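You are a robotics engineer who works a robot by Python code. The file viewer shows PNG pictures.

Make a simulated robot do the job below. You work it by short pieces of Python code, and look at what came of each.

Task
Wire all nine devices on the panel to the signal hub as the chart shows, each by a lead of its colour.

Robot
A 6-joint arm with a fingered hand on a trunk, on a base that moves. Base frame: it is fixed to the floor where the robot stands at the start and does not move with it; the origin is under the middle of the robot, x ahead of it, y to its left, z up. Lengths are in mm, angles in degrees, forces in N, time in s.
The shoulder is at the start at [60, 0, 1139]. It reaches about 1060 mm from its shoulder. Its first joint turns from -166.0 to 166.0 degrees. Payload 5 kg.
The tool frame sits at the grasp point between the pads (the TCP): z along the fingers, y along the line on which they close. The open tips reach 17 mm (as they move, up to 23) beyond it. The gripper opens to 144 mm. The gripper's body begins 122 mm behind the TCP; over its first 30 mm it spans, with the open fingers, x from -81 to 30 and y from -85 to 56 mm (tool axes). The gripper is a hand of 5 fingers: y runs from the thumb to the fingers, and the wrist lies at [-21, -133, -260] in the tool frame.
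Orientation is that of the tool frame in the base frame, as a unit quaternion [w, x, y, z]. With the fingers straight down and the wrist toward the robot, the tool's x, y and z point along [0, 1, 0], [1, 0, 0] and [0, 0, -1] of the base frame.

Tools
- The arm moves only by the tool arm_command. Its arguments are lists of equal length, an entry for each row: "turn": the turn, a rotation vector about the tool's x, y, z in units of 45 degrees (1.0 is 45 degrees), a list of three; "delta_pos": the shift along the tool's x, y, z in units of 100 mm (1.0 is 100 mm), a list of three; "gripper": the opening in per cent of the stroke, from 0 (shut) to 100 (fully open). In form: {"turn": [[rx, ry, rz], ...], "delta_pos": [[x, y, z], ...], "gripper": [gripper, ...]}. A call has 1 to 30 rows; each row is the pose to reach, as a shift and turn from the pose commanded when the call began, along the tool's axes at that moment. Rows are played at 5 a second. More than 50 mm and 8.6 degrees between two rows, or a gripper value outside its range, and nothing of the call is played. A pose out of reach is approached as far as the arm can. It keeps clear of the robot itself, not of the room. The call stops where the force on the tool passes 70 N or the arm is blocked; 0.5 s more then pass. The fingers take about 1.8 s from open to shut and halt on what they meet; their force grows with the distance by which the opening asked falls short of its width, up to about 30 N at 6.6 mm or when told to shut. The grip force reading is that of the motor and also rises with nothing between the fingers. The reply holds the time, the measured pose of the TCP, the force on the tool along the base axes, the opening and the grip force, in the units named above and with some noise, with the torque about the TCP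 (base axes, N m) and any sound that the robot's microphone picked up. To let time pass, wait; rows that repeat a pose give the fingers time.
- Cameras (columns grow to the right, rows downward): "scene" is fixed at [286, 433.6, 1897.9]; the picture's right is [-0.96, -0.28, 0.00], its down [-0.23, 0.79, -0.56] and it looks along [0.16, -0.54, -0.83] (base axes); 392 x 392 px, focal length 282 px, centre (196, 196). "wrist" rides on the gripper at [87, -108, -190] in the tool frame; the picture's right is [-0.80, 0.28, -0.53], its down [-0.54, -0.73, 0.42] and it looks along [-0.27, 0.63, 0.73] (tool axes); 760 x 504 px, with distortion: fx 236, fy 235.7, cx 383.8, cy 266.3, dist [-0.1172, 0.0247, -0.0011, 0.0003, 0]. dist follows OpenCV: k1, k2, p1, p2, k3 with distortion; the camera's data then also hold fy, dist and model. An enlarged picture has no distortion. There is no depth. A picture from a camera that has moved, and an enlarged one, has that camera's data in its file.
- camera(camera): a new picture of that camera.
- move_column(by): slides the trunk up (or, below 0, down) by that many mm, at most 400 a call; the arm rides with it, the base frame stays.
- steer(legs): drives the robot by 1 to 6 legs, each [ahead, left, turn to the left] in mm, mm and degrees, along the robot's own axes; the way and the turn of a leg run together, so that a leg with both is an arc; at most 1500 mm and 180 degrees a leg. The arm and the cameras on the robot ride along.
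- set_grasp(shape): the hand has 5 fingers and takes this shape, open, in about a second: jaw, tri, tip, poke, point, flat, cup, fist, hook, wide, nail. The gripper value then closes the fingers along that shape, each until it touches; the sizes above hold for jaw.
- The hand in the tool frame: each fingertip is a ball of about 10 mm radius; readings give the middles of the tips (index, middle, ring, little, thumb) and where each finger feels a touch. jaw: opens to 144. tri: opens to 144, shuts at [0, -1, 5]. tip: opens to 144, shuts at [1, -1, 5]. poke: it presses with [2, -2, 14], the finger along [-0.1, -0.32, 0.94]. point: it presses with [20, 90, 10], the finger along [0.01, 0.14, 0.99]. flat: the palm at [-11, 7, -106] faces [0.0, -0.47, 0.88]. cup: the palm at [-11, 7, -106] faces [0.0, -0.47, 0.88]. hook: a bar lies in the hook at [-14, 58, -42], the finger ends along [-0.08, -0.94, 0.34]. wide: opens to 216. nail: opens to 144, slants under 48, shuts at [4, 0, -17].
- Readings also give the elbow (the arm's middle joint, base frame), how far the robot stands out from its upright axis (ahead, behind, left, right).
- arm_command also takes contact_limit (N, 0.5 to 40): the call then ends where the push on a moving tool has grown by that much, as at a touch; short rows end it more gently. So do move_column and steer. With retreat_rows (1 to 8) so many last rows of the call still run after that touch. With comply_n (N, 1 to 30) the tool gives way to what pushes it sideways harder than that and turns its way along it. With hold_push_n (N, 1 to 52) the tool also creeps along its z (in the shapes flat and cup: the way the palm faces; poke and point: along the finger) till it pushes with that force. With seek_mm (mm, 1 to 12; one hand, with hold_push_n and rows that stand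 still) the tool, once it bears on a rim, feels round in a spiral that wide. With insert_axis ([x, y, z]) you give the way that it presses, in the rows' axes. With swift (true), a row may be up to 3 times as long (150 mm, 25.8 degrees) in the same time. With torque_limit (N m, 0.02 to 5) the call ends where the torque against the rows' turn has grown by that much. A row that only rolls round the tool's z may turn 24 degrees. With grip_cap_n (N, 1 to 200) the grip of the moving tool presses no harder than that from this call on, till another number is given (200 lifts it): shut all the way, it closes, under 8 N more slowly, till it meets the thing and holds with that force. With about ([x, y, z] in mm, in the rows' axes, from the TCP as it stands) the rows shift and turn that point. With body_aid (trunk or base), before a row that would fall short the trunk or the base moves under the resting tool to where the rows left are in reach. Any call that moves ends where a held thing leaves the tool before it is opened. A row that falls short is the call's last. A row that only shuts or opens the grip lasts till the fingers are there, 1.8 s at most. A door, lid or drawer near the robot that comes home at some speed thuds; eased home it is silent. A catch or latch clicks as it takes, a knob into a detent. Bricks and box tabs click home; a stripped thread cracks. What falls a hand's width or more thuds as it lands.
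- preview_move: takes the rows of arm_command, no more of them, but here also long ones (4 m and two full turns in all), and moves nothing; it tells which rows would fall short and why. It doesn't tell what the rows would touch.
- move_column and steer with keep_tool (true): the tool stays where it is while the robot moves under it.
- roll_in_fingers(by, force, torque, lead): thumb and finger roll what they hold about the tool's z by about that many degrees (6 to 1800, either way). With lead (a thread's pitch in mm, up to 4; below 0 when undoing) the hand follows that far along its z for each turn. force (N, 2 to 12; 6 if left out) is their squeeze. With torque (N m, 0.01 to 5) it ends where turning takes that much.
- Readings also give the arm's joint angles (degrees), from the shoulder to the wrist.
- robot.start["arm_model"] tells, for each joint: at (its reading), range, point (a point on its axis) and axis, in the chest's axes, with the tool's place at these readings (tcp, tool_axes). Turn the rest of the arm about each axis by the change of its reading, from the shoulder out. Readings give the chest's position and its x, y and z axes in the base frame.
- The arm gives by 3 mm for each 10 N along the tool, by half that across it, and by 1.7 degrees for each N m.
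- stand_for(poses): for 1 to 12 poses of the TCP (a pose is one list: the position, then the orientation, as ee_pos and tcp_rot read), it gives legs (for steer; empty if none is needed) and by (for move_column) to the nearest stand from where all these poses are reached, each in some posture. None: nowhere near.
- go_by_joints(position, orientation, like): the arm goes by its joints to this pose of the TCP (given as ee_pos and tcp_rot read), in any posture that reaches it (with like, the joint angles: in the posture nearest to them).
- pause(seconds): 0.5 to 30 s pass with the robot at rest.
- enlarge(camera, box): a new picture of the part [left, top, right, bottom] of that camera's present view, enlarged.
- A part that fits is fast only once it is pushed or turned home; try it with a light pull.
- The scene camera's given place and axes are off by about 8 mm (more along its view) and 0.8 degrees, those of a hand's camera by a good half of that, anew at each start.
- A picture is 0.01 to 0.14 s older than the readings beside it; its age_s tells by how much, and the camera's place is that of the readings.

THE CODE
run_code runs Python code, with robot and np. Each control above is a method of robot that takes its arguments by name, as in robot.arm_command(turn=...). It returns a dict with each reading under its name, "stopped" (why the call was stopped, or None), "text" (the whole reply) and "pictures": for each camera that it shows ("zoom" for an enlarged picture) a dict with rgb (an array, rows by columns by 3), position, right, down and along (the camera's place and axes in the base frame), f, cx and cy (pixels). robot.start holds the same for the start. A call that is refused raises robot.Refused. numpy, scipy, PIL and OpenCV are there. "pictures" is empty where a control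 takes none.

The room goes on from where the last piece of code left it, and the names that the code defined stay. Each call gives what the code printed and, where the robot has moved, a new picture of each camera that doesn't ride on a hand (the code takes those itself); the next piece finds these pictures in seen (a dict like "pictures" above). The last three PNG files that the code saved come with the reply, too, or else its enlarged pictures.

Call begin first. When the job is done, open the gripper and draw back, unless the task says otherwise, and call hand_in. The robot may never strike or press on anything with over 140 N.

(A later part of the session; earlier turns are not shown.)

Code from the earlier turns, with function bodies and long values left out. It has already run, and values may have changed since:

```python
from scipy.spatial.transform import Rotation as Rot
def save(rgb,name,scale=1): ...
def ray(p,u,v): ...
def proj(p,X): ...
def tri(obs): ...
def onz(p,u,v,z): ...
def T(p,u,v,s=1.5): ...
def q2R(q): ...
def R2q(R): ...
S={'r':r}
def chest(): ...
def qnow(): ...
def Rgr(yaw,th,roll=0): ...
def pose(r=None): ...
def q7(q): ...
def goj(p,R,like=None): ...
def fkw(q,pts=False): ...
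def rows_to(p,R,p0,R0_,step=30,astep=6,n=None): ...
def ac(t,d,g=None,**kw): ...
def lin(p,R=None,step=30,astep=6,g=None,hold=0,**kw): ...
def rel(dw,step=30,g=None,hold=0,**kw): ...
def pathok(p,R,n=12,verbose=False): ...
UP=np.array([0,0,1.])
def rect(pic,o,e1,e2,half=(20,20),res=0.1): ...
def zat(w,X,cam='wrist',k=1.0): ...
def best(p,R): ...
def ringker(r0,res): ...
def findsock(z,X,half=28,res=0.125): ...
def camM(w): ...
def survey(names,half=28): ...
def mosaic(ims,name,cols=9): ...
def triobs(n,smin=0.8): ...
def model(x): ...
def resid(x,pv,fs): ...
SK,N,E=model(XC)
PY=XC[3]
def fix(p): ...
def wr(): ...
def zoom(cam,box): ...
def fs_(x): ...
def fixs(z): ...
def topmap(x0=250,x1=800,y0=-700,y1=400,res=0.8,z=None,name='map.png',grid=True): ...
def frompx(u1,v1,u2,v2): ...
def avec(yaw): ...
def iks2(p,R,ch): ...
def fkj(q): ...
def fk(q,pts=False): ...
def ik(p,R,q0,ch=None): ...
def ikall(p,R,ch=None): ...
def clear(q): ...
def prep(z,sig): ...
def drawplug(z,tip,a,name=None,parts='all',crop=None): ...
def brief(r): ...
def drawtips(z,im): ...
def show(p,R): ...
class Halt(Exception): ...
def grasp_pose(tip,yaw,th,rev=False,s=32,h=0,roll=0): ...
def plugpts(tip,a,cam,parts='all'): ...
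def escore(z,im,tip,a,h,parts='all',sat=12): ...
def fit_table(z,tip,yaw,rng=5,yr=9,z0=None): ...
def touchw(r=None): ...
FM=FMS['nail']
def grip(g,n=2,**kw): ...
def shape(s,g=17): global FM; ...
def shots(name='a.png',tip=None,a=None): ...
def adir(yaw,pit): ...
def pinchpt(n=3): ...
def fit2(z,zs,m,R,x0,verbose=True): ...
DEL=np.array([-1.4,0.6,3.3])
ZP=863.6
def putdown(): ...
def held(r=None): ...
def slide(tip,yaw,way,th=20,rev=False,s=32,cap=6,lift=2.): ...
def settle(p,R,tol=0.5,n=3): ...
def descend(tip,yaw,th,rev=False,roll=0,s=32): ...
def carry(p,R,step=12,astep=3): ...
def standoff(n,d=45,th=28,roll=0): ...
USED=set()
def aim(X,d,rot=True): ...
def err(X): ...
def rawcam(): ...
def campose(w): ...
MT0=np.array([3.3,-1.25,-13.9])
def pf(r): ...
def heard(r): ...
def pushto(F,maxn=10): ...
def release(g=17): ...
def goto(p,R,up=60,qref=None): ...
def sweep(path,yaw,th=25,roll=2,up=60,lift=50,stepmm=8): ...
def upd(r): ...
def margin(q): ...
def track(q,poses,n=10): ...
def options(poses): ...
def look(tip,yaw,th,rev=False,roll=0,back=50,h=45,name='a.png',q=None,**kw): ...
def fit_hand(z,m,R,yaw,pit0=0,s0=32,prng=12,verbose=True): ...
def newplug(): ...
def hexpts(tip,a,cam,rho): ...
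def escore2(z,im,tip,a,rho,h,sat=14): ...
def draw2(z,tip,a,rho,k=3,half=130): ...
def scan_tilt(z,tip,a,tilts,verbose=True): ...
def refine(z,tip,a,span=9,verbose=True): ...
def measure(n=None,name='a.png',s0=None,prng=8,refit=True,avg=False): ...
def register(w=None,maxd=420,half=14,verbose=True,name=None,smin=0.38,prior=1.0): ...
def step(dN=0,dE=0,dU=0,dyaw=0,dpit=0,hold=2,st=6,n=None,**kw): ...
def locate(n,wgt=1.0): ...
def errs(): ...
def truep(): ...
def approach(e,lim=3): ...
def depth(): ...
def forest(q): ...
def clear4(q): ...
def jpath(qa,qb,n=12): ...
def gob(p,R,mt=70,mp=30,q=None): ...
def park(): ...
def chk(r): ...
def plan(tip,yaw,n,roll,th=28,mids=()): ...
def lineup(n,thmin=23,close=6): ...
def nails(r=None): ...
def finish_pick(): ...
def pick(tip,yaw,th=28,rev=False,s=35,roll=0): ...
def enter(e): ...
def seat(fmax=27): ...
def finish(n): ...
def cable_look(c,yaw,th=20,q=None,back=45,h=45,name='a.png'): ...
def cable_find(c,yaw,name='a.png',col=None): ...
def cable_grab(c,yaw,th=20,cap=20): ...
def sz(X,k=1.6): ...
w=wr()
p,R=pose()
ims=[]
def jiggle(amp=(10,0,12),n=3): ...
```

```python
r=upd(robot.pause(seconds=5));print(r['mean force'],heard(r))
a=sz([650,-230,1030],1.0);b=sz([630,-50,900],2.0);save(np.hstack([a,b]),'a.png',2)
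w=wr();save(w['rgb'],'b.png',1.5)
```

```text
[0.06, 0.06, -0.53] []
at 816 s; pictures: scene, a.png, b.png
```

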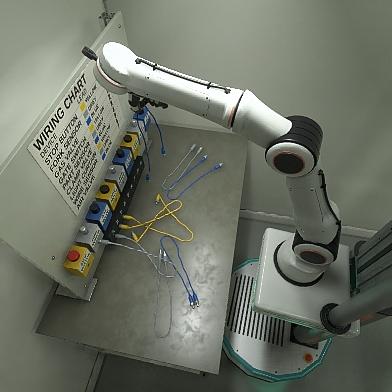

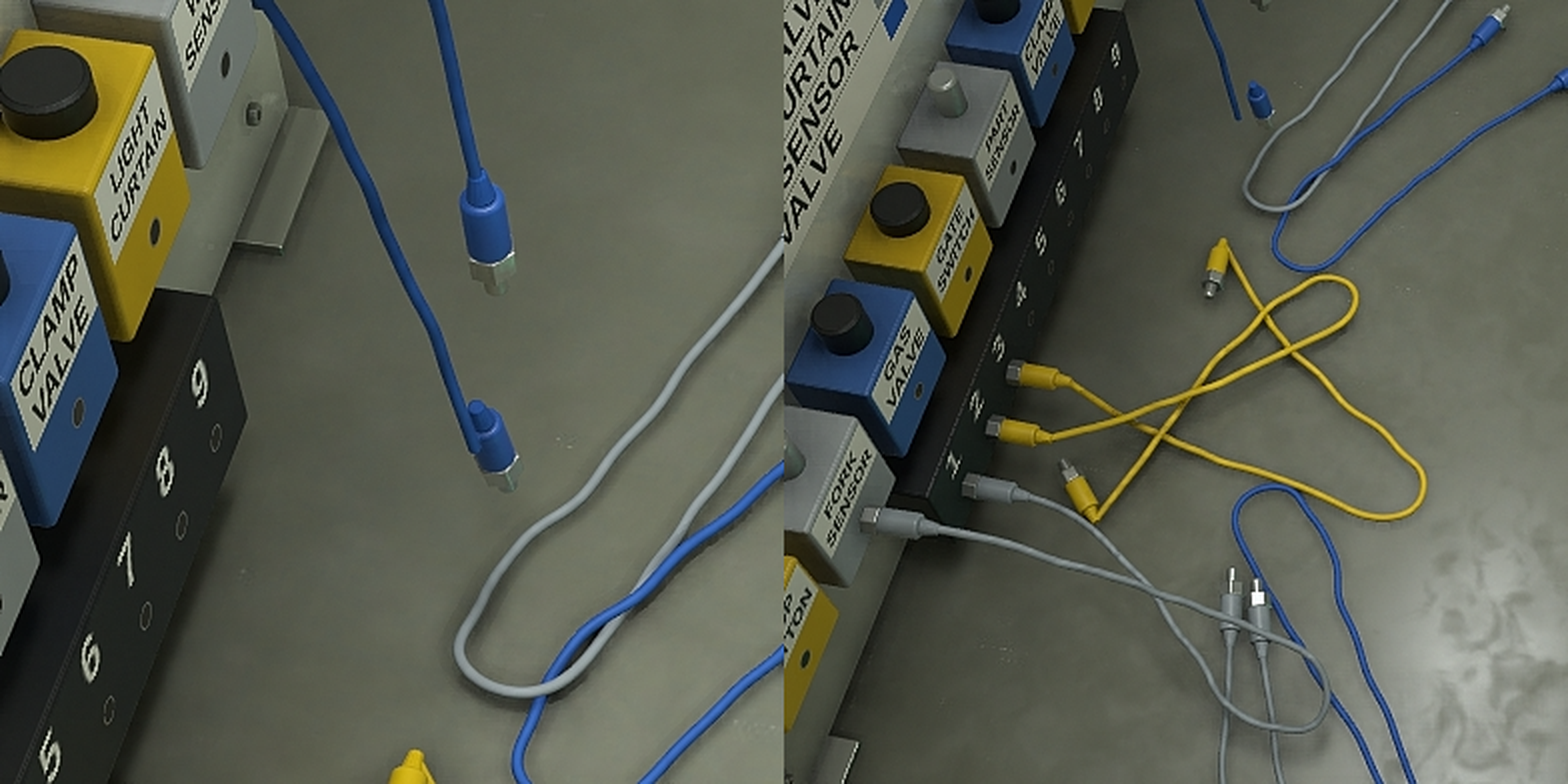

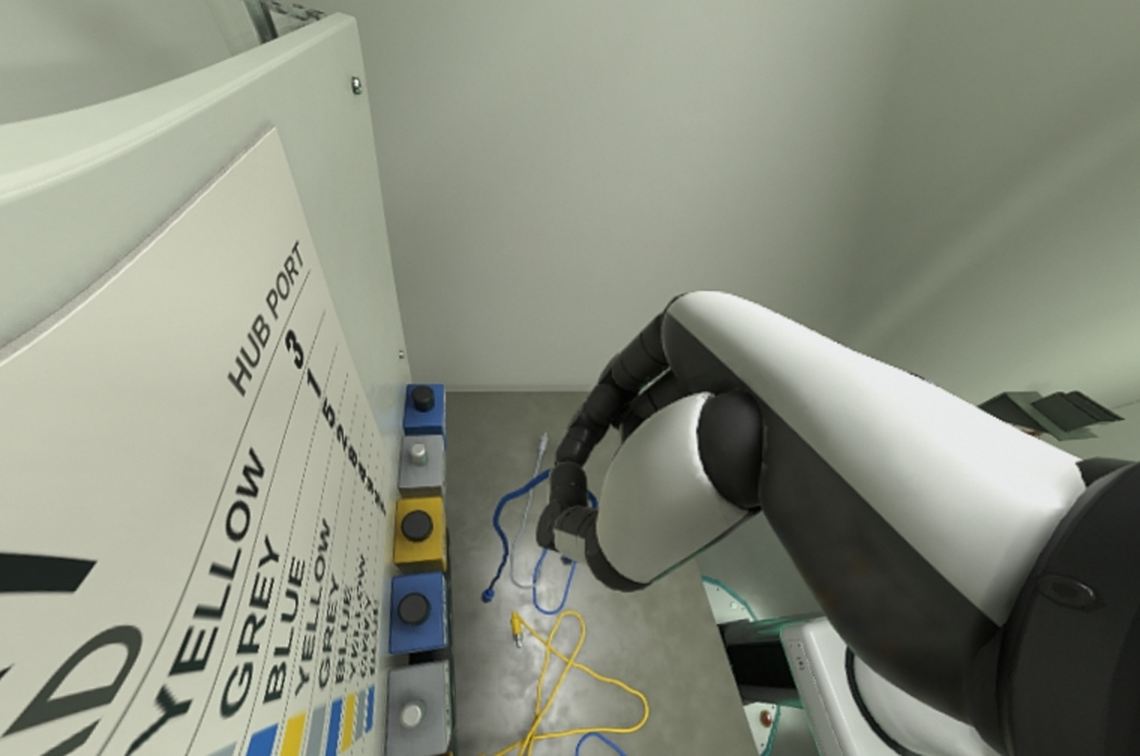

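```python
R=Rgr(5,25)
def at(m,R): return np.array(m,float)-R@FM
way=[at((640,-260,1310),R),at((640,-280,1220),R),at((655,-350,1130),R),at((680,-450,1030),R),at((700,-530,930),R),at((705,-560,890),R)]
print(track(qnow(),[pose()]+[(p,R) for p in way]))
r=carry(way[0],R,step=8);upd(robot.pause(seconds=4));ims=[]
for p in way[1:4]:
    r=carry(p,R,step=8);upd(robot.pause(seconds=0.6));ims.append(sz([650,-330,920],1.8));print(S['r']['mean force'])
save(np.hstack(ims),'a.png',1.4)
```

```text
(np.float64(0.0), 5, 46, 18, [19, 53, 17], array([ 41.,  55.,  70., -46.,  18.,  84.]))
[-0.05, -0.27, -0.29]
[0.12, 0.16, 0.06]
[0.04, 0.02, 0.14]
at 839 s; pictures: scene, a.png
```

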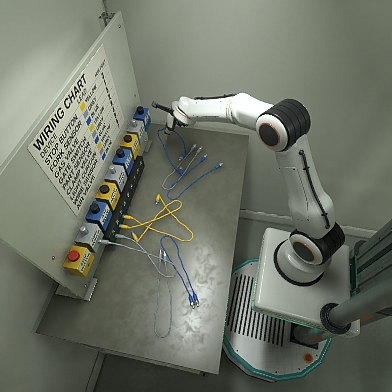

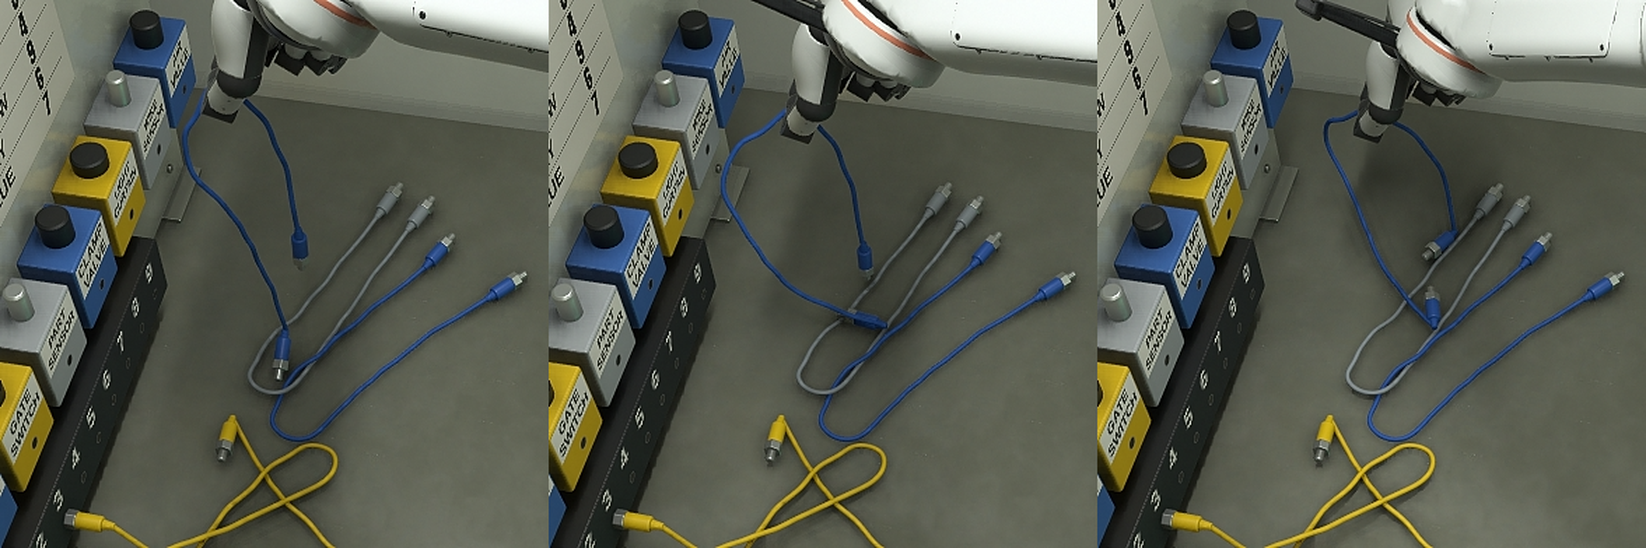

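```python
way=[at((725,-490,980),R),at((740,-525,915),R),at((742,-530,882),R)]
print(track(qnow(),[pose()]+[(p,R) for p in way]))
for p in way: r=carry(p,R,step=8)
r=grip(17);chk(rel([0,0,15],step=5));chk(rel([-40,30,90],step=20));park();topmap()
```

```text
(np.float64(0.0), 2, 56, 21, [11, 14, 44], array([ 37.,  58.,  67., -51.,  21.,  91.]))
at 857 s; pictures: scene, map.png
```

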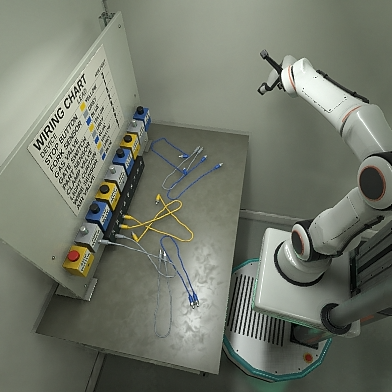

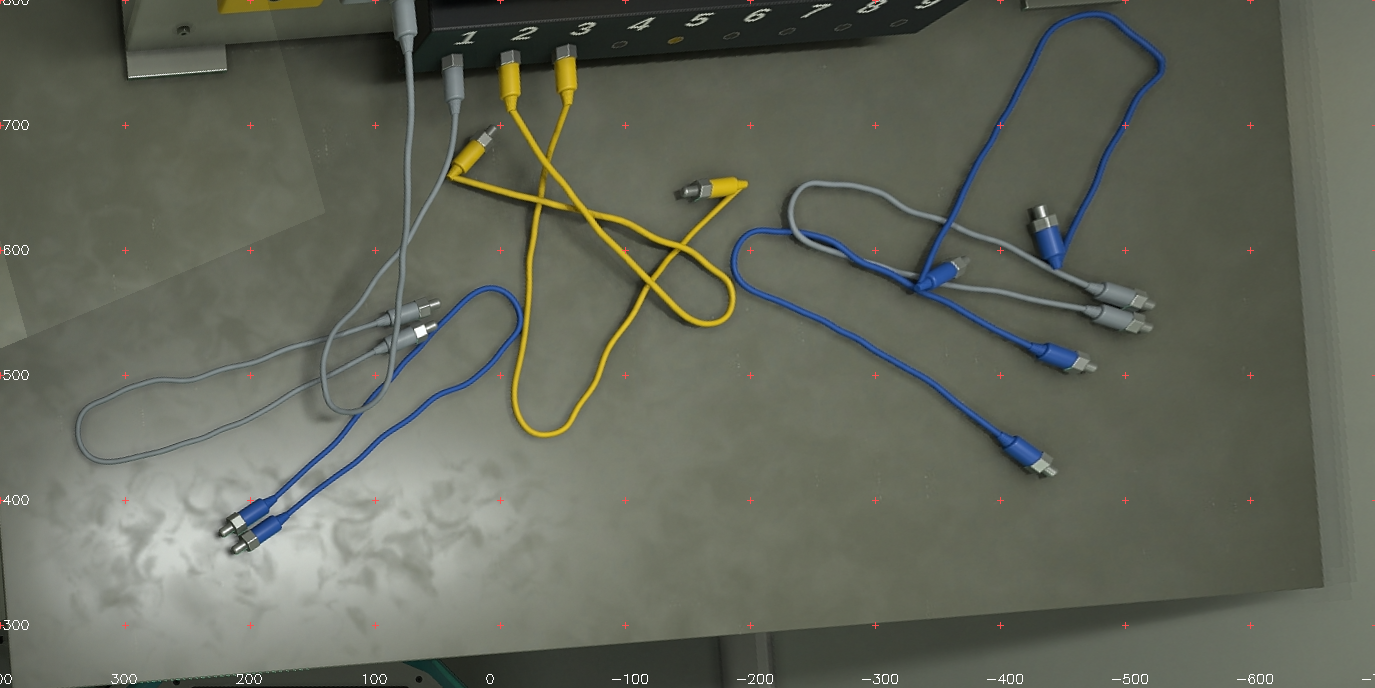

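```python
save(np.hstack([sz([650,-15,880],0.8),sz([600,-140,870],0.8)]),'a.png',2)
```

```text
at 857 s; pictures: a.png
```

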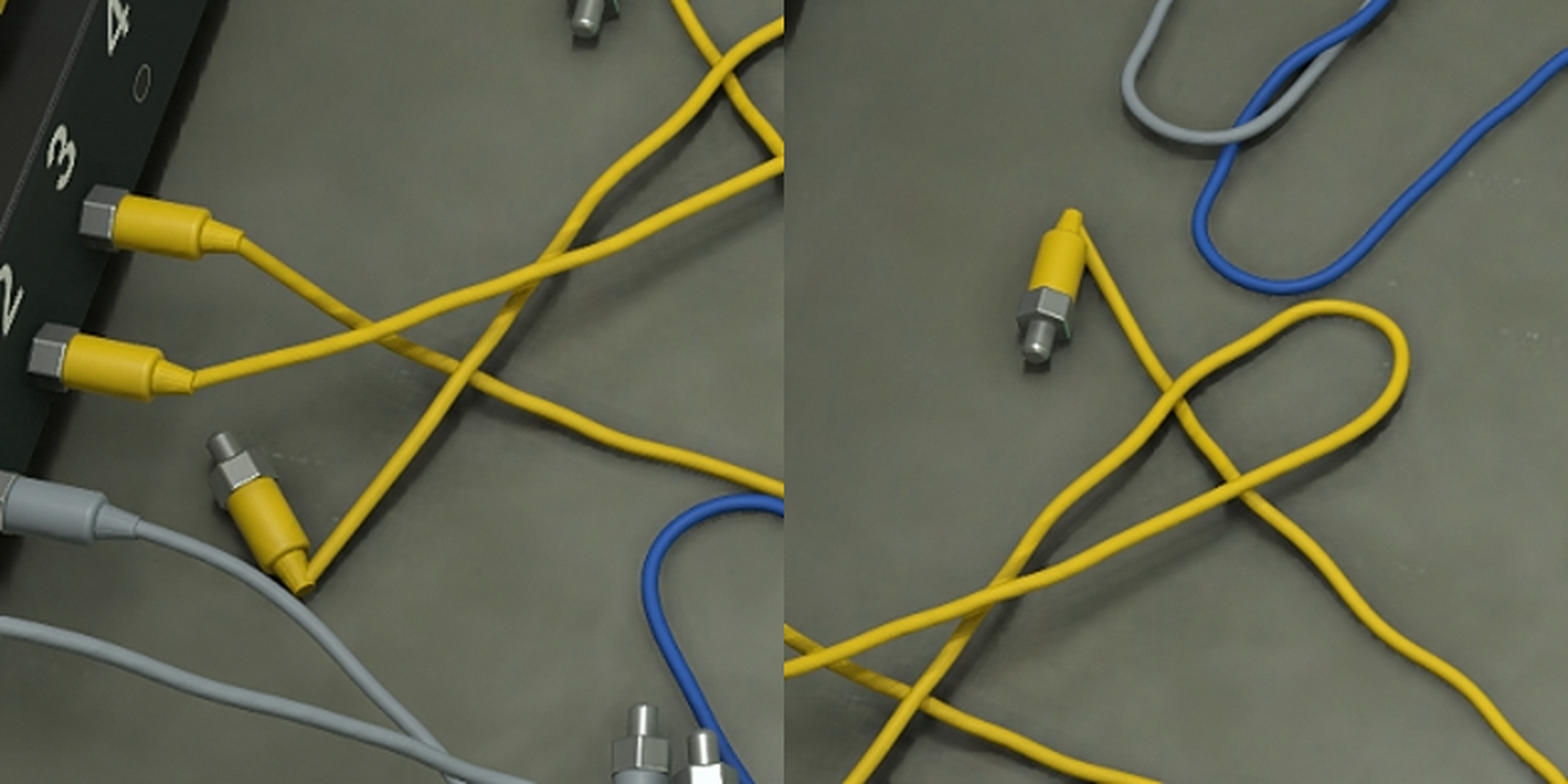

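```python
c0=S['m2w'](709,324);print(c0)
g=grasp_pose(c0,90,20,s=0);g2=(at((430,-290,890),Rgr(110,20)),Rgr(110,20))
q=options([g,g2])
c,y=cable_look(c0,90,q=q)
```

```text
[ 540.8 -167.2  863.6]
[ 38.  29. 122. -89. -43.  89.] (np.float64(0.0), 3, 26, 45, [2, 143, 178], array([  57.,   34.,  107., -112.,  -70.,   95.]))
[  38.   29.  122.   69.   43. -113.] (np.float64(0.0), 5, 26, 45, [2, 143, 178], array([  57.,   34.,  107.,   29.,   70., -124.]))
cable [ 545.  -167.2  859.6] 92.0 93.6
at 862 s; pictures: scene, a.png
```

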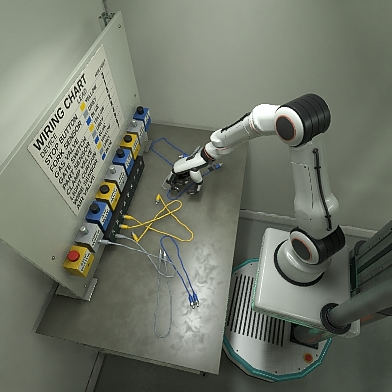

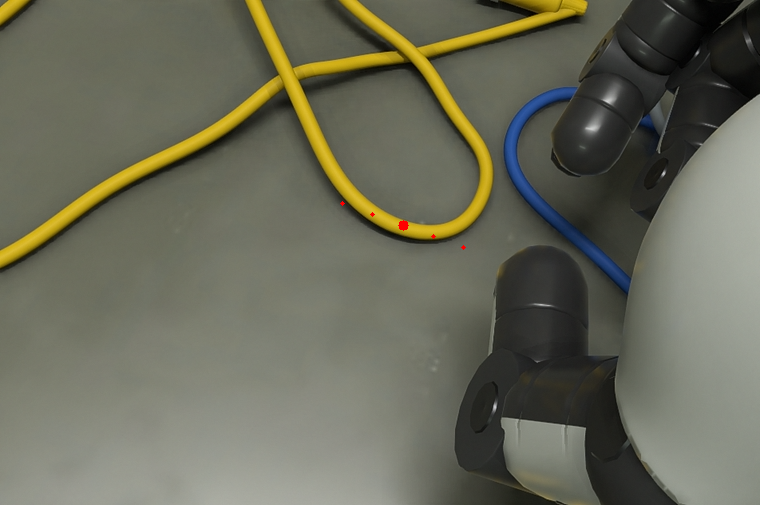

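```python
c[0]-=1;cable_grab(c,y);chk(rel([0,0,12],step=6));ims=[]
for m,hy in (((500,-205,895),100),((462,-245,895),110),((430,-285,895),115)):
    R=Rgr(hy,20);r=carry(at(m,R),R,step=7);r=upd(robot.pause(seconds=0.8));print(r['mean force']);ims.append(sz([580,-100,880],1.7))
    if np.linalg.norm(r['mean force'])>3: break
save(np.hstack(ims),'a.png',1.4)
```

```text
STOPPED: stopped in row 12: the force on the tool changed by as much as was asked; the commanded po
tips above table 11.4 xy err [-1.27  0.89] touch [None, None, None, None, [-1.8, -13.0, -6.3]] [None, [529.8, -169.8, 859.6]] [0.5, 0.5, 0.7]
{'ee_pos': [544.4, -165.0, 859.4], 'contact_force': [0.1, 0.0, -0.5], 'mean force': None, 'gripper_width': 0.2, 'gripper_force': 9.0, 'touch': None} tips [6.0, 6.8, -15.1] [4.5, -11.3, -18.6] []
[-0.27, -0.38, 0.0]
[0.11, -0.12, -0.05]
[-0.09, -0.1, 0.03]
at 884 s; pictures: scene, a.png
```

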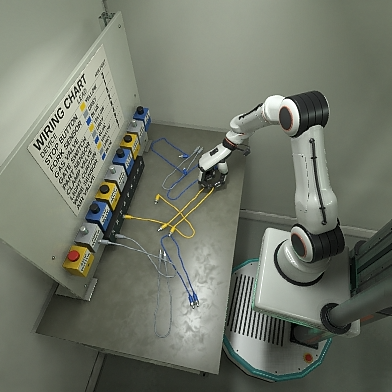

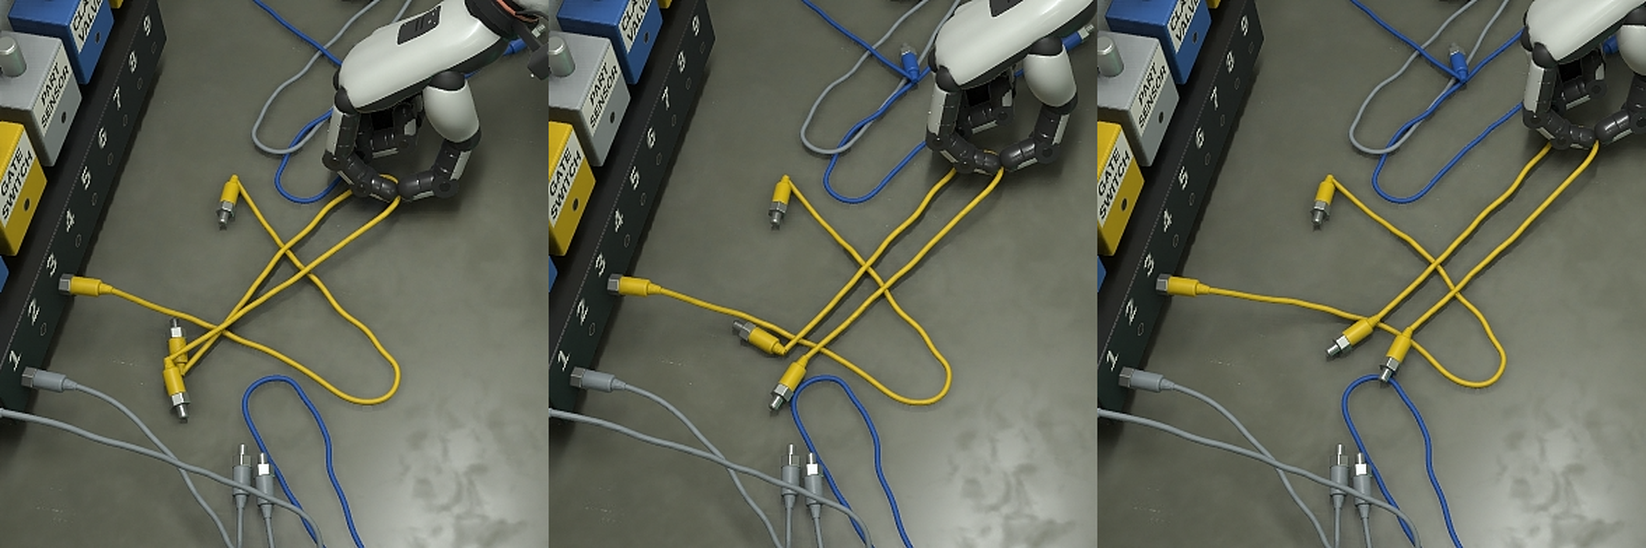

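```python
USED.discard(2)
def carry(p,R,step=12,astep=3,lim=None):
    e,j,q=pathok(p,R,16)
    if e>0.5: raise Halt(f'unreachable {e} {q}')
    p0,R0_=pose();rv=Rot.from_matrix(R0_.T@R).as_rotvec();kw={'contact_limit':lim} if lim else {}
    n=int(np.ceil(max(np.linalg.norm(p-p0)/step,np.degrees(np.linalg.norm(rv))/astep)/28))
    for i in range(1,n+1):
        r=chk(lin(p0+(p-p0)*i/n,R0_@Rot.from_rotvec(rv*i/n).as_matrix(),step=step,astep=astep,**kw))
    return r
R=Rgr(115,20);carry(at((422,-297,878),R),R,step=5,lim=4)
r=grip(17);chk(rel([0,0,15],step=5));chk(rel([0,0,90],step=20));park();topmap(300,800,-450,300,0.6)
save(sz([700,20,930],0.8),'a.png',2)
```

```text
at 897 s; pictures: scene, map.png, a.png
```

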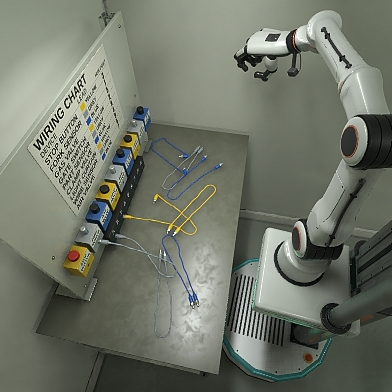

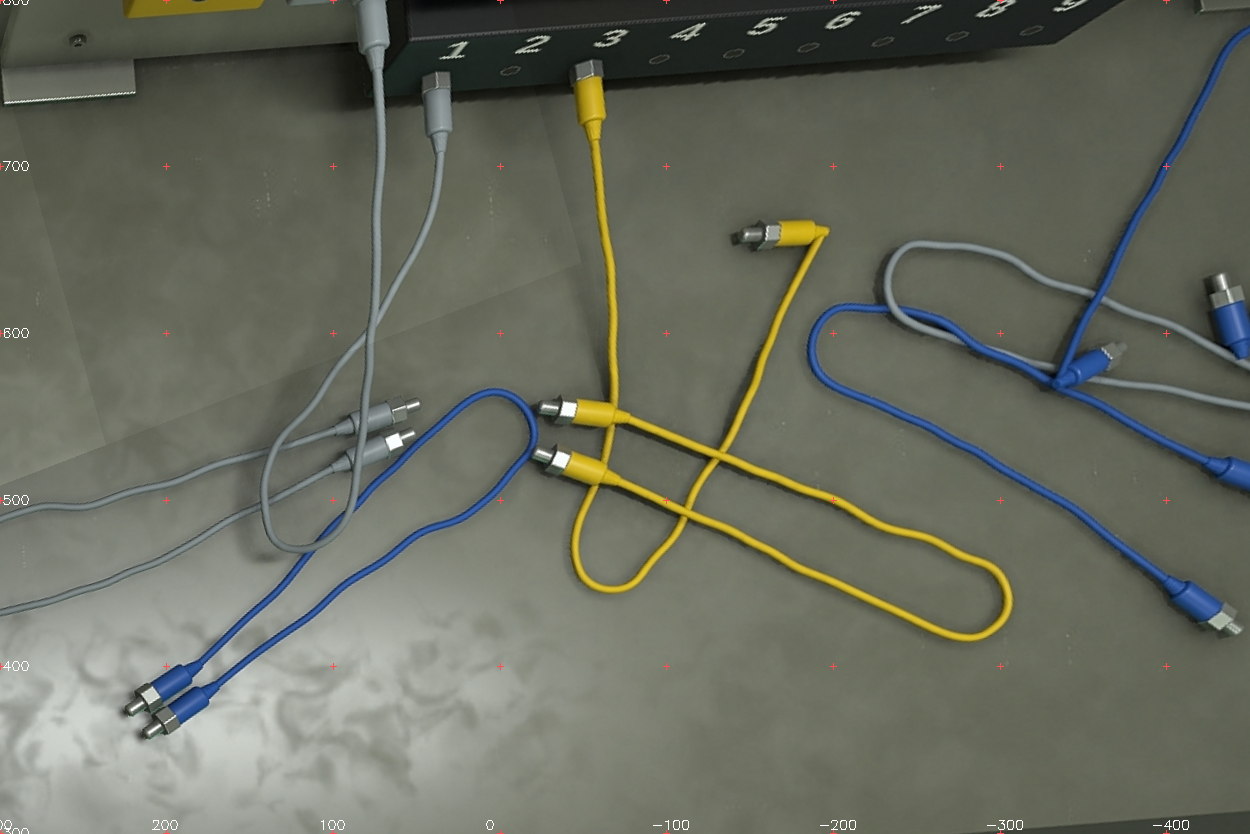

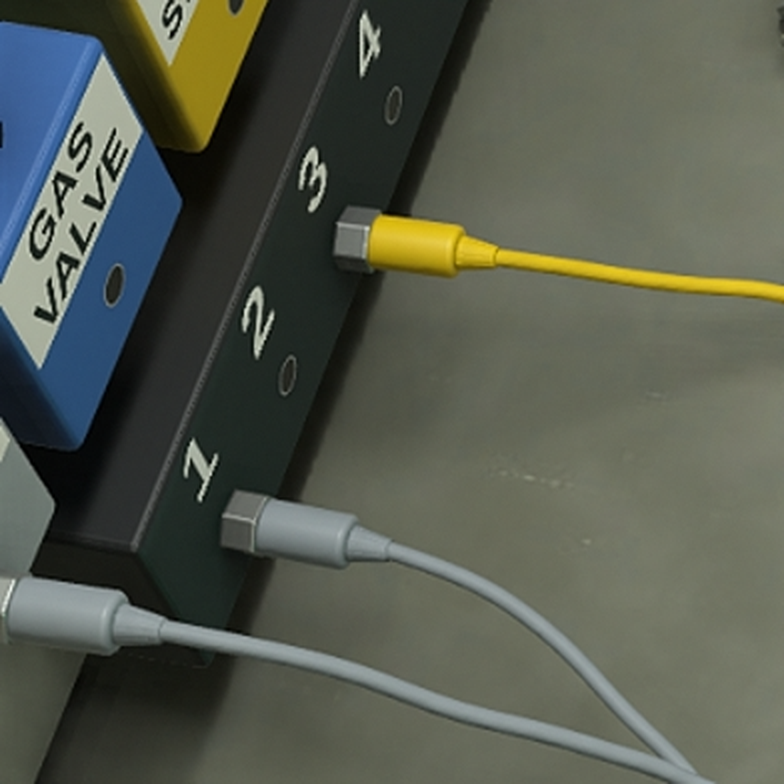

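```python
def regrasp(n,th=26,roll=30,s=35,g=17):
    R=Rgr(PY,th,roll);upv=-R[:,2]-N*(-R[:,2]@N);upv/=np.linalg.norm(upv);mt=MT0+DEL
    pg=SK[n]-N*(s-11)-R@mt;pl=pg-N*45+upv*40;grip(g)
    for qg in sorted(ikall(pg,R),key=lambda q:-margin(q)):
        q2,e2=ik(pl+UP*60-N*30,R,ik(pl,R,qg)[0])
        if e2<0.5 and gob(pl+UP*60-N*30,R,q=q2): break
    else: raise Halt('no way')
    chk(S['r']);chk(lin(pl,R,step=15,hold=2));upd(robot.pause(seconds=0.5));locate(n)
    S['th']=mt+R.T@N*s;S['ah']=R.T@N;S['s']=s;e=errs()
    d=upv*28;chk(step(11-e[0],-e[1]+d@E,-e[2]+d[2],contact_limit=5));e=errs()
    chk(step(0,-e[1],-e[2],st=3,contact_limit=4));measure(None,'a.png',refit=False)
    r=grip(0,5,grip_cap_n=8);r=grip(0,5,grip_cap_n=30);print(pf(r));brief(r)
regrasp(3)
S['pa']=truep();S['d0']=11;log=[]
for i in range(16):
    f=pf(S['r']);r=step(dN=-1.3,dE=np.clip(0.12*f[1],-.5,.5),dU=np.clip(0.12*f[2],-.5,.5),st=0.7,hold=2);f=pf(r);d=depth()
    log.append(f"{d:.1f}:{f[0]:.0f}({f[1]:.0f},{f[2]:.0f})"+(str(heard(r)) if heard(r) else ''))
    if d<3 or f[0]<-25 or r['stopped']: break
print(' '.join(log));measure(None,'b.png',refit=False)
```

```text
register ['gas', 'gate', 'part', 'clamp', 2, 4, 5, 6, 7, 8] shift [ 0.42  0.47 -0.4 ] sd [0.11 0.12 0.07] res 0.08
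tip-socket (in,right,up,yaw,pitch) [-32.83  19.93  34.18  -0.13   0.13]
tip-socket (in,right,up,yaw,pitch) [11.09 13.96 23.95 -0.14 -0.43]
[0.37 0.21 0.15]
{'ee_pos': [707.9, -18.8, 920.8], 'contact_force': [-1.3, 0.3, 1.1], 'mean force': [-0.35, -0.24, 0.15], 'gripper_width': 6.4, 'gripper_force': 13.8, 'touch': [[1.2, 6.9, -9.2], None, None, None, [2.1, -5.4, -8.8]]} tips [4.6, 13.8, -15.7] [3.2, -14.8, -18.7] []
11.2:-2(-0,1) 11.0:-2(0,0) 10.4:-6(-2,1) 10.1:-8(-1,-1) 9.1:-9(-1,-0) 7.5:-9(0,0) 2.0:0(-0,-0)['heard: pop']
at 922 s; pictures: scene, a.png, b.png
```

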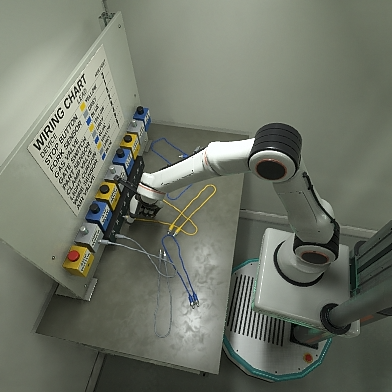

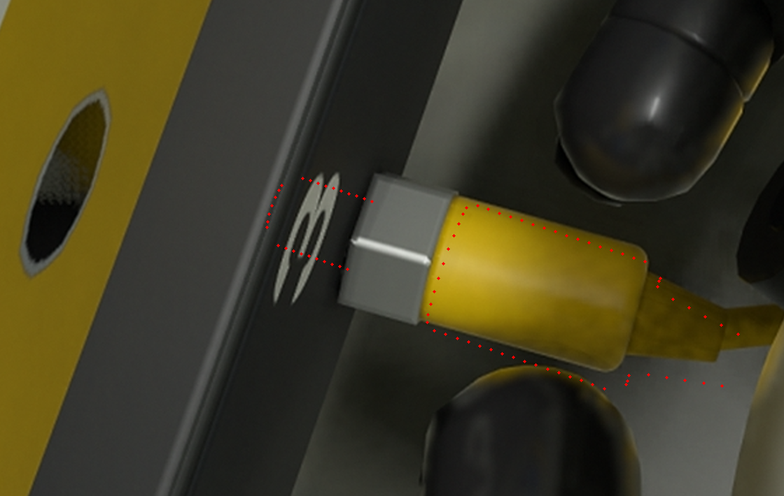

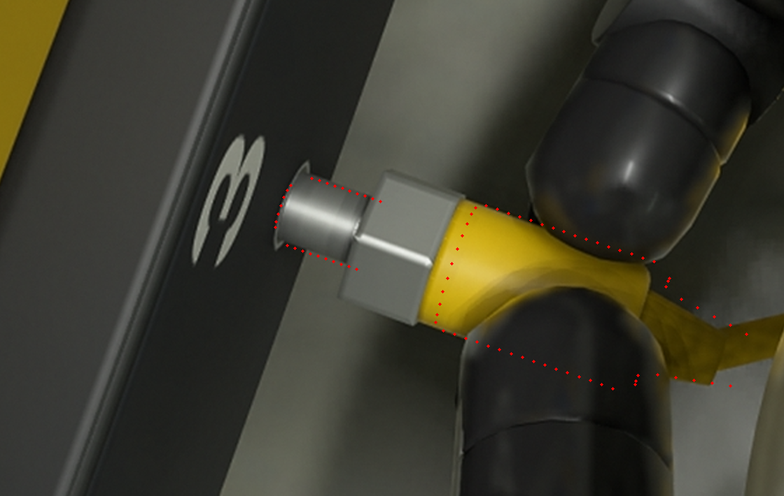

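```python
USED.discard(3);chk(step(dN=-12,st=3));chk(step(dN=-32,st=8));chk(step(dE=-42,st=8));S.pop('rel')
S['s']=37
e=lineup(2)
enter(e);finish(2)
```

```text
tilt scan -8:0.43 -5:0.43 -2:0.46 1:0.47 4:0.45 7:0.45 10:0.41
tip tool [35.17 -0.27  4.98] lean 24.1 skew 1.2 s 36.5 grip 5.1 13.5
register ['gas', 'gate', 'part', 2, 3, 4, 5, 6, 7, 8] shift [ 0.25 -1.54  0.01] sd [0.12 0.1  0.1 ] res 0.07
tip-socket (in,right,up,yaw,pitch) [-41.06   0.06   1.63   1.78   0.65]
register ['gas', 'gate', 'part', 2, 3, 4, 5, 6, 7] shift [-0.28 -1.12  0.64] sd [0.11 0.11 0.09] res 0.11
rel change [-0.07 -0.97  1.05]
tip-socket (in,right,up,yaw,pitch) [-27.98  -0.19  -0.48   0.85   1.07]
tilt scan -5:0.45 -2:0.48 1:0.47 4:0.45 7:0.44 10:0.45 13:0.43
tip tool [35.14 -0.23  5.12] lean 24.5 skew 1.1 s 36.8 grip 5.3 13.7
tip-socket (in,right,up,yaw,pitch) [-5.95  0.02 -0.23  0.65  0.64]
lean 25.4 (55, 32, 563)
STOPPED: stopped in row 14: the force on the tool changed by as much as was asked; the commanded po
depth 3.6 force [ 1.85  0.03 -0.27] 5.4 14.8
4.5:4(1,0) 6.3:7(1,-0) 6.9:11(-0,0) 7.3:14(-0,-0) 8.0:15(-1,1) 11.8:14(-1,-0)['heard: snap'] 11.8:13(-1,1) 12.4:17(-1,0) 13.8:17(-0,1) 13.6:18(-1,1) 15.0:19(-0,3) 16.5:20(-1,2)
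pull [-3.7   1.23  0.4 ] depth 14.1 re-pushed 15.8 rest 15.6
done 2 {1, 2, 'fork'}
at 971 s; pictures: scene, a.png, b.png
```

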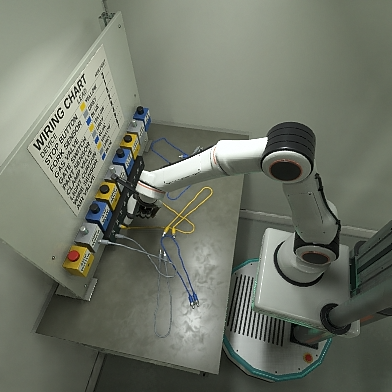

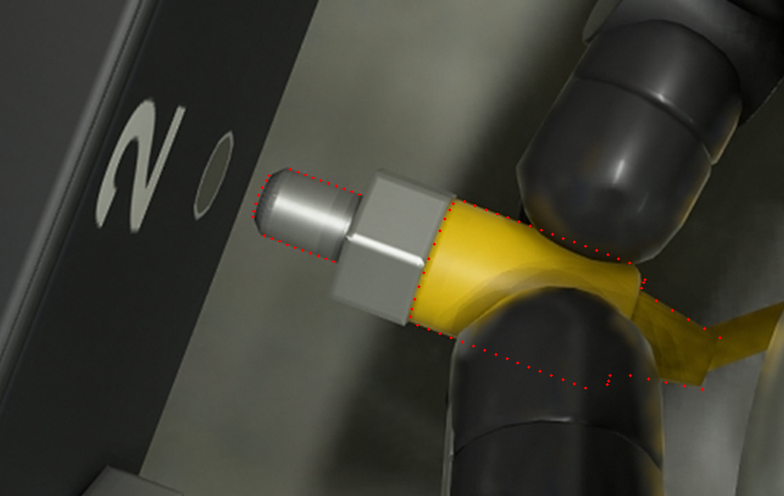

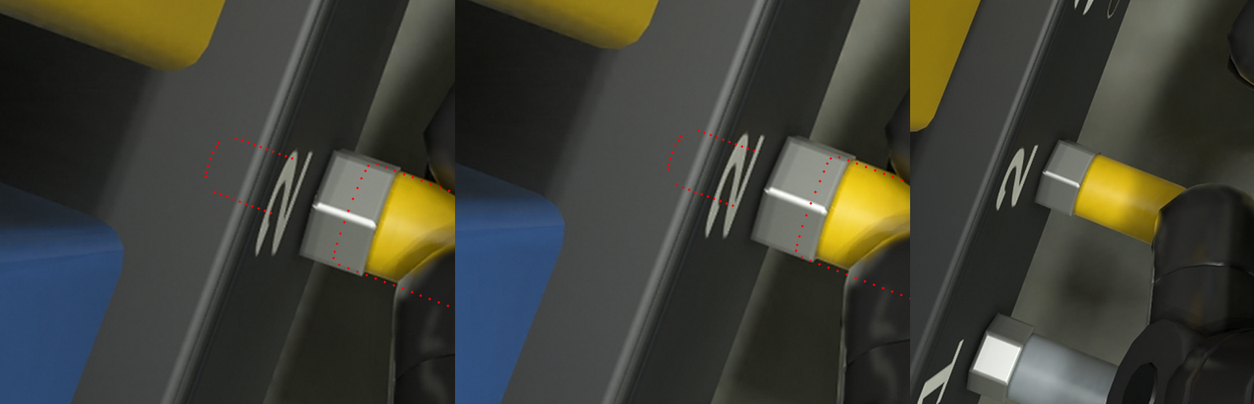

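```python
def away(d=(-40,-30,60)):
    chk(rel(d,step=15,contact_limit=6));park()
away();topmap(300,800,-450,300,0.6)
```

```text
at 979 s; pictures: scene, map.png
```

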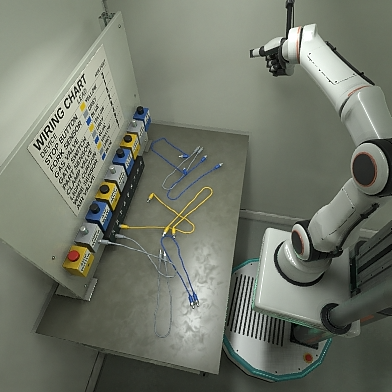

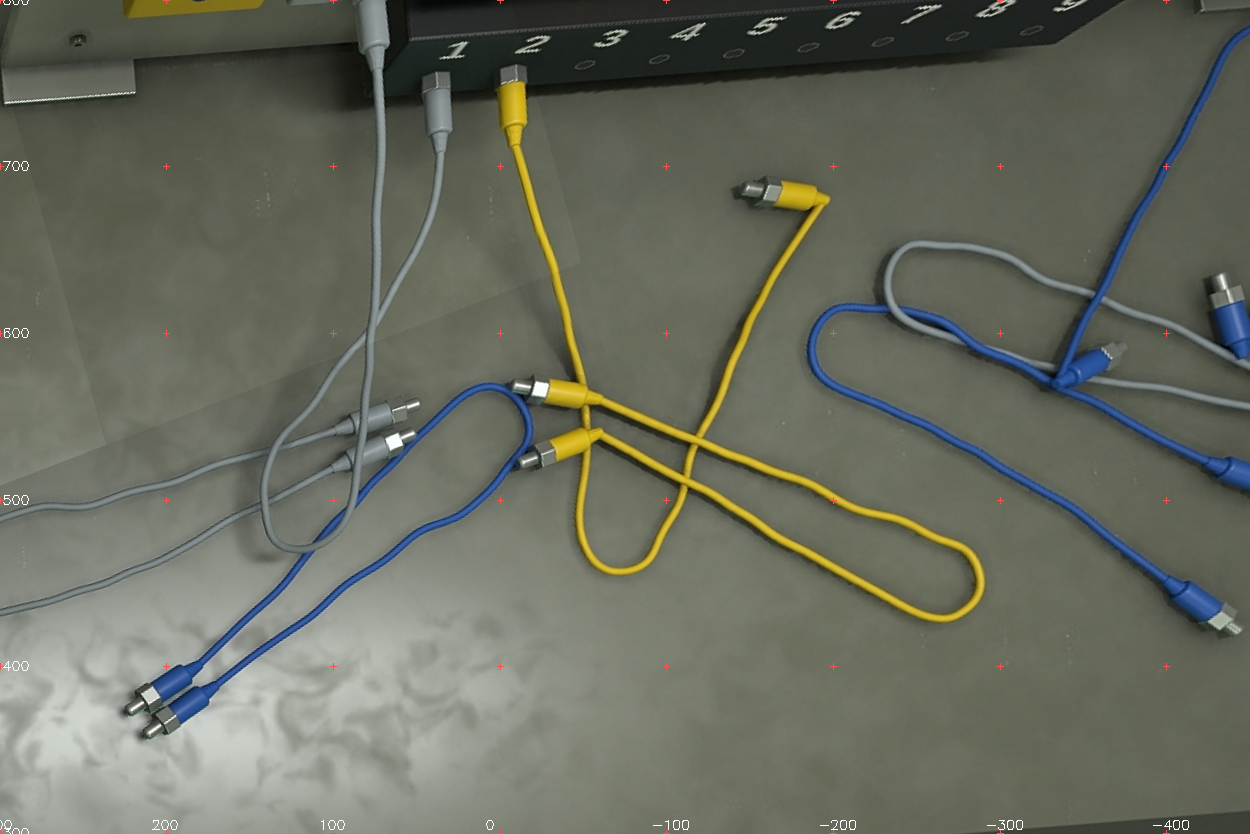

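```python
tip,yaw=frompx(518,465,602,433);print(tip,yaw)
shape('tip',15)
c1=np.array([462,-8.]);y1=105
g=grasp_pose(tip,yaw,22);g2=grasp_pose(np.r_[c1,ZP],y1,22,s=0)
q=options([g,g2])
t2,y2=look(tip,yaw,22,q=q)
```

```text
[520.99 -10.77 863.6 ] 110.8544580395784
[ 27.  26. 122. -96. -51.  94.] (np.float64(0.0), 2, 8, 46, [22, 127, 409], array([ 27.,  17., 139., -85., -46.,  83.]))
[  27.   26.  122.   57.   51. -113.] (np.float64(0.0), 2, 8, 46, [22, 127, 409], array([  27.,   17.,  139.,   71.,   46., -121.]))
look [520.99 -10.77 863.6 ] 110.9 -> [522.23  -6.15 863.6 ] 111.2 0.66 [  31.4   25.   115.3 -103.9  -57.8  105. ]
at 988 s; pictures: scene, a.png
```

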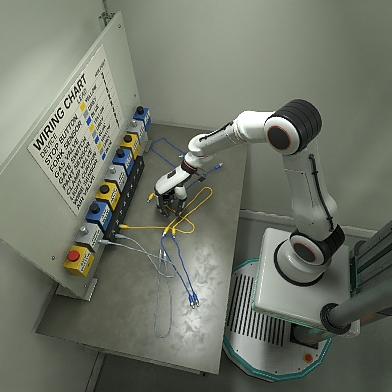

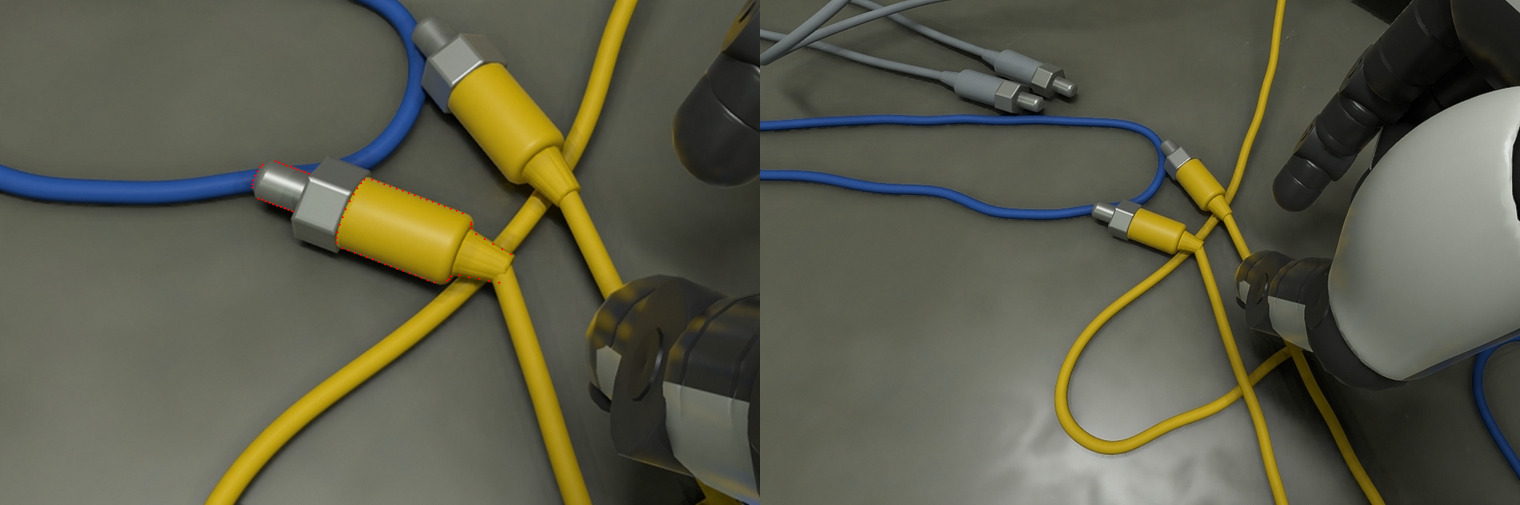

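```python
grip(13)
slide(t2,y2,[((500,-18),108),(c1,y1)],th=22,s=29)
shape('nail')
tip,yaw=frompx(512,385,602,399);q=plan(tip,yaw,3,30,26)
t2,y2=look(tip,yaw,26,q=q,rng=9,yr=20)
```

```text
STOPPED: stopped in row 10: the force on the tool changed by as much as was asked; the commanded po
tips above table 15.7 xy err [-0.96 -0.15] touch None None [0.7, -1.7, 0.3]
{'ee_pos': [533.2, -34.9, 880.4], 'contact_force': [-0.3, -1.0, 2.9], 'mean force': [0.11, -0.46, 1.25], 'gripper_width': 8.1, 'gripper_force': 5.2, 'touch': [[1.0, 4.5, 9.0], None, None, None, [0.6, -7.5, 8.1]]} tips [2.3, 12.2, 5.0] [0.1, -15.2, 3.8] []
[501.1, -21.6, 882.6] 6.2 [1.2, -0.6, 4.5]
[462.8, -10.3, 883.0] 6.6 [1.3, -0.8, 5.4]
[ 23.  25. 132. -60. -36.  80.] (np.float64(67.0), 104, 0, 2, [5, 13, 458], array([  3.,  27., 107., -23.,  29., 103.]))
[  23.   25.  132.  101.   36. -119.] (np.float64(0.0), 69, 13, 5, [5, 13, 458], array([  3.,  27., 107., -23.,  29., 103.]))
via [ 532.9  -215.31  964.9 ]
look [568.95  -7.52 863.6 ] 81.2 -> [576.06  -5.34 863.6 ] 65.5 0.47 [  29.9   19.7  130.2   82.5   38.3 -105. ]
at 1017 s; pictures: scene, a.png
```

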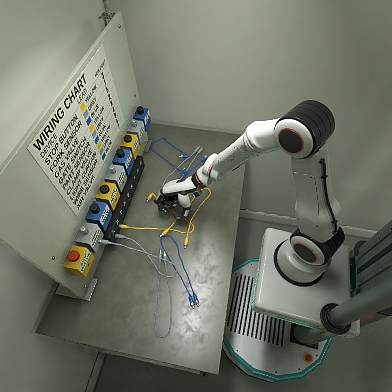

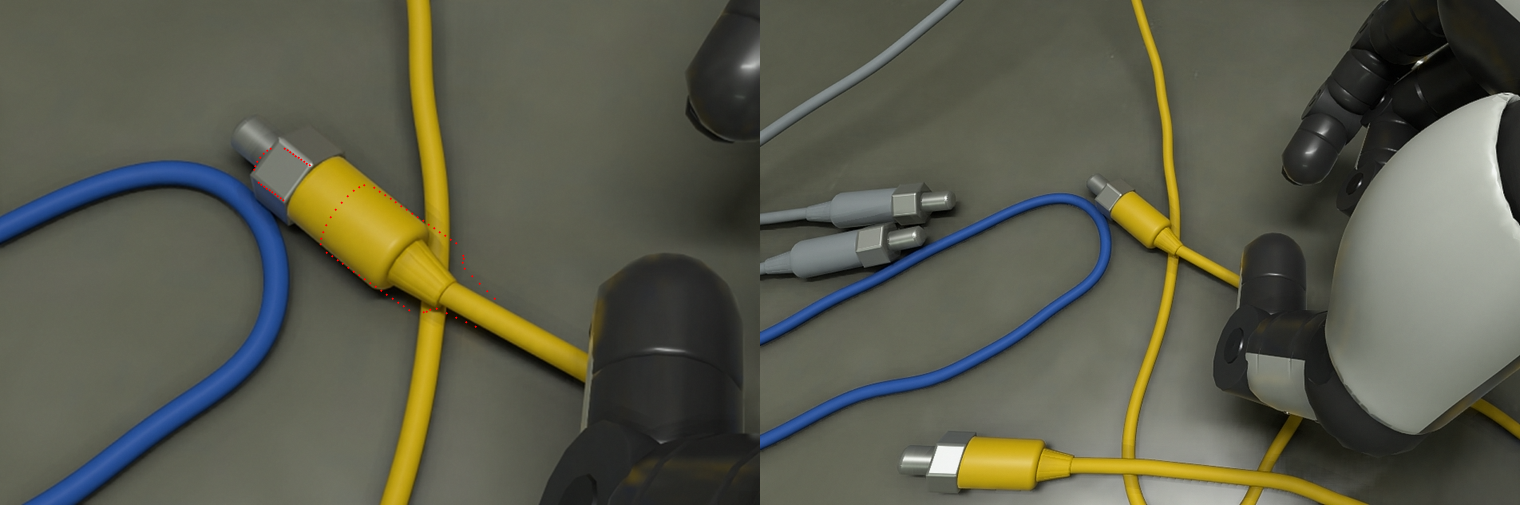

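```python
def refit_px(u1,v1,u2,v2,tip,yaw,name='a.png'):
    "pixels of tip and relief end in the left look picture"
    w=wr();z=zat(w,tip-avec(yaw)*27);a=onz(z,u1,v1,ZP);b=onz(z,u2,v2,ZP);d=(a-b)/np.linalg.norm(a-b)
    t,y,s_=fit_table(z,(a+b)/2+d*27,np.degrees(np.arctan2(d[1],d[0])));print('refit',t,round(y,1),round(s_,2));save(drawplug(z,t,avec(y)),name,0.5);return t,y
t2,y2=refit_px(240,125,450,295,tip,yaw)
chk(rel([0,0,30]));shape('tip',14)
g=grasp_pose(t2,y2,15);g2=grasp_pose(np.array([640,-90,ZP]),70,15,s=0)
q=options([g,g2]);print(qnow())
```

```text
refit [582.3    1.29 863.6 ] 61.0 0.58
[  7.  15. 138.  13. -15.  21.] (np.float64(0.0), 8, 10, 12, [22, 34, 441], array([ 17.,  25., 122., -61., -13.,  78.]))
[ 29.6  15.3 130.5  76.2  38.1 -97.1]
at 1021 s; pictures: scene, a.png
```

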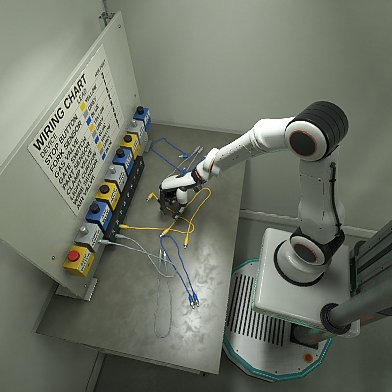

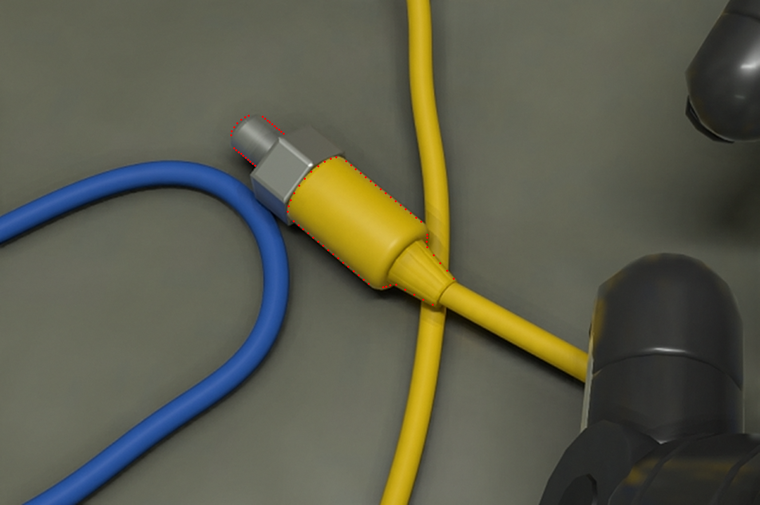

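```python
import inspect
print(pose(), qnow())
```

```text
(array([556.5, -83.6, 928.7]), array([[ 0.14,  0.99,  0.07],
       [ 0.89, -0.16,  0.44],
       [ 0.44,  0.  , -0.9 ]])) [ 29.6  15.3 130.5  76.2  38.1 -97.1]
at 1021 s; pictures: none, as the robot has not moved
```

```python
topmap(300,800,-560,300,0.7)
w=wr();save(w['rgb'],'a.png')
```

```text
at 1021 s; pictures: map.png, a.png
```

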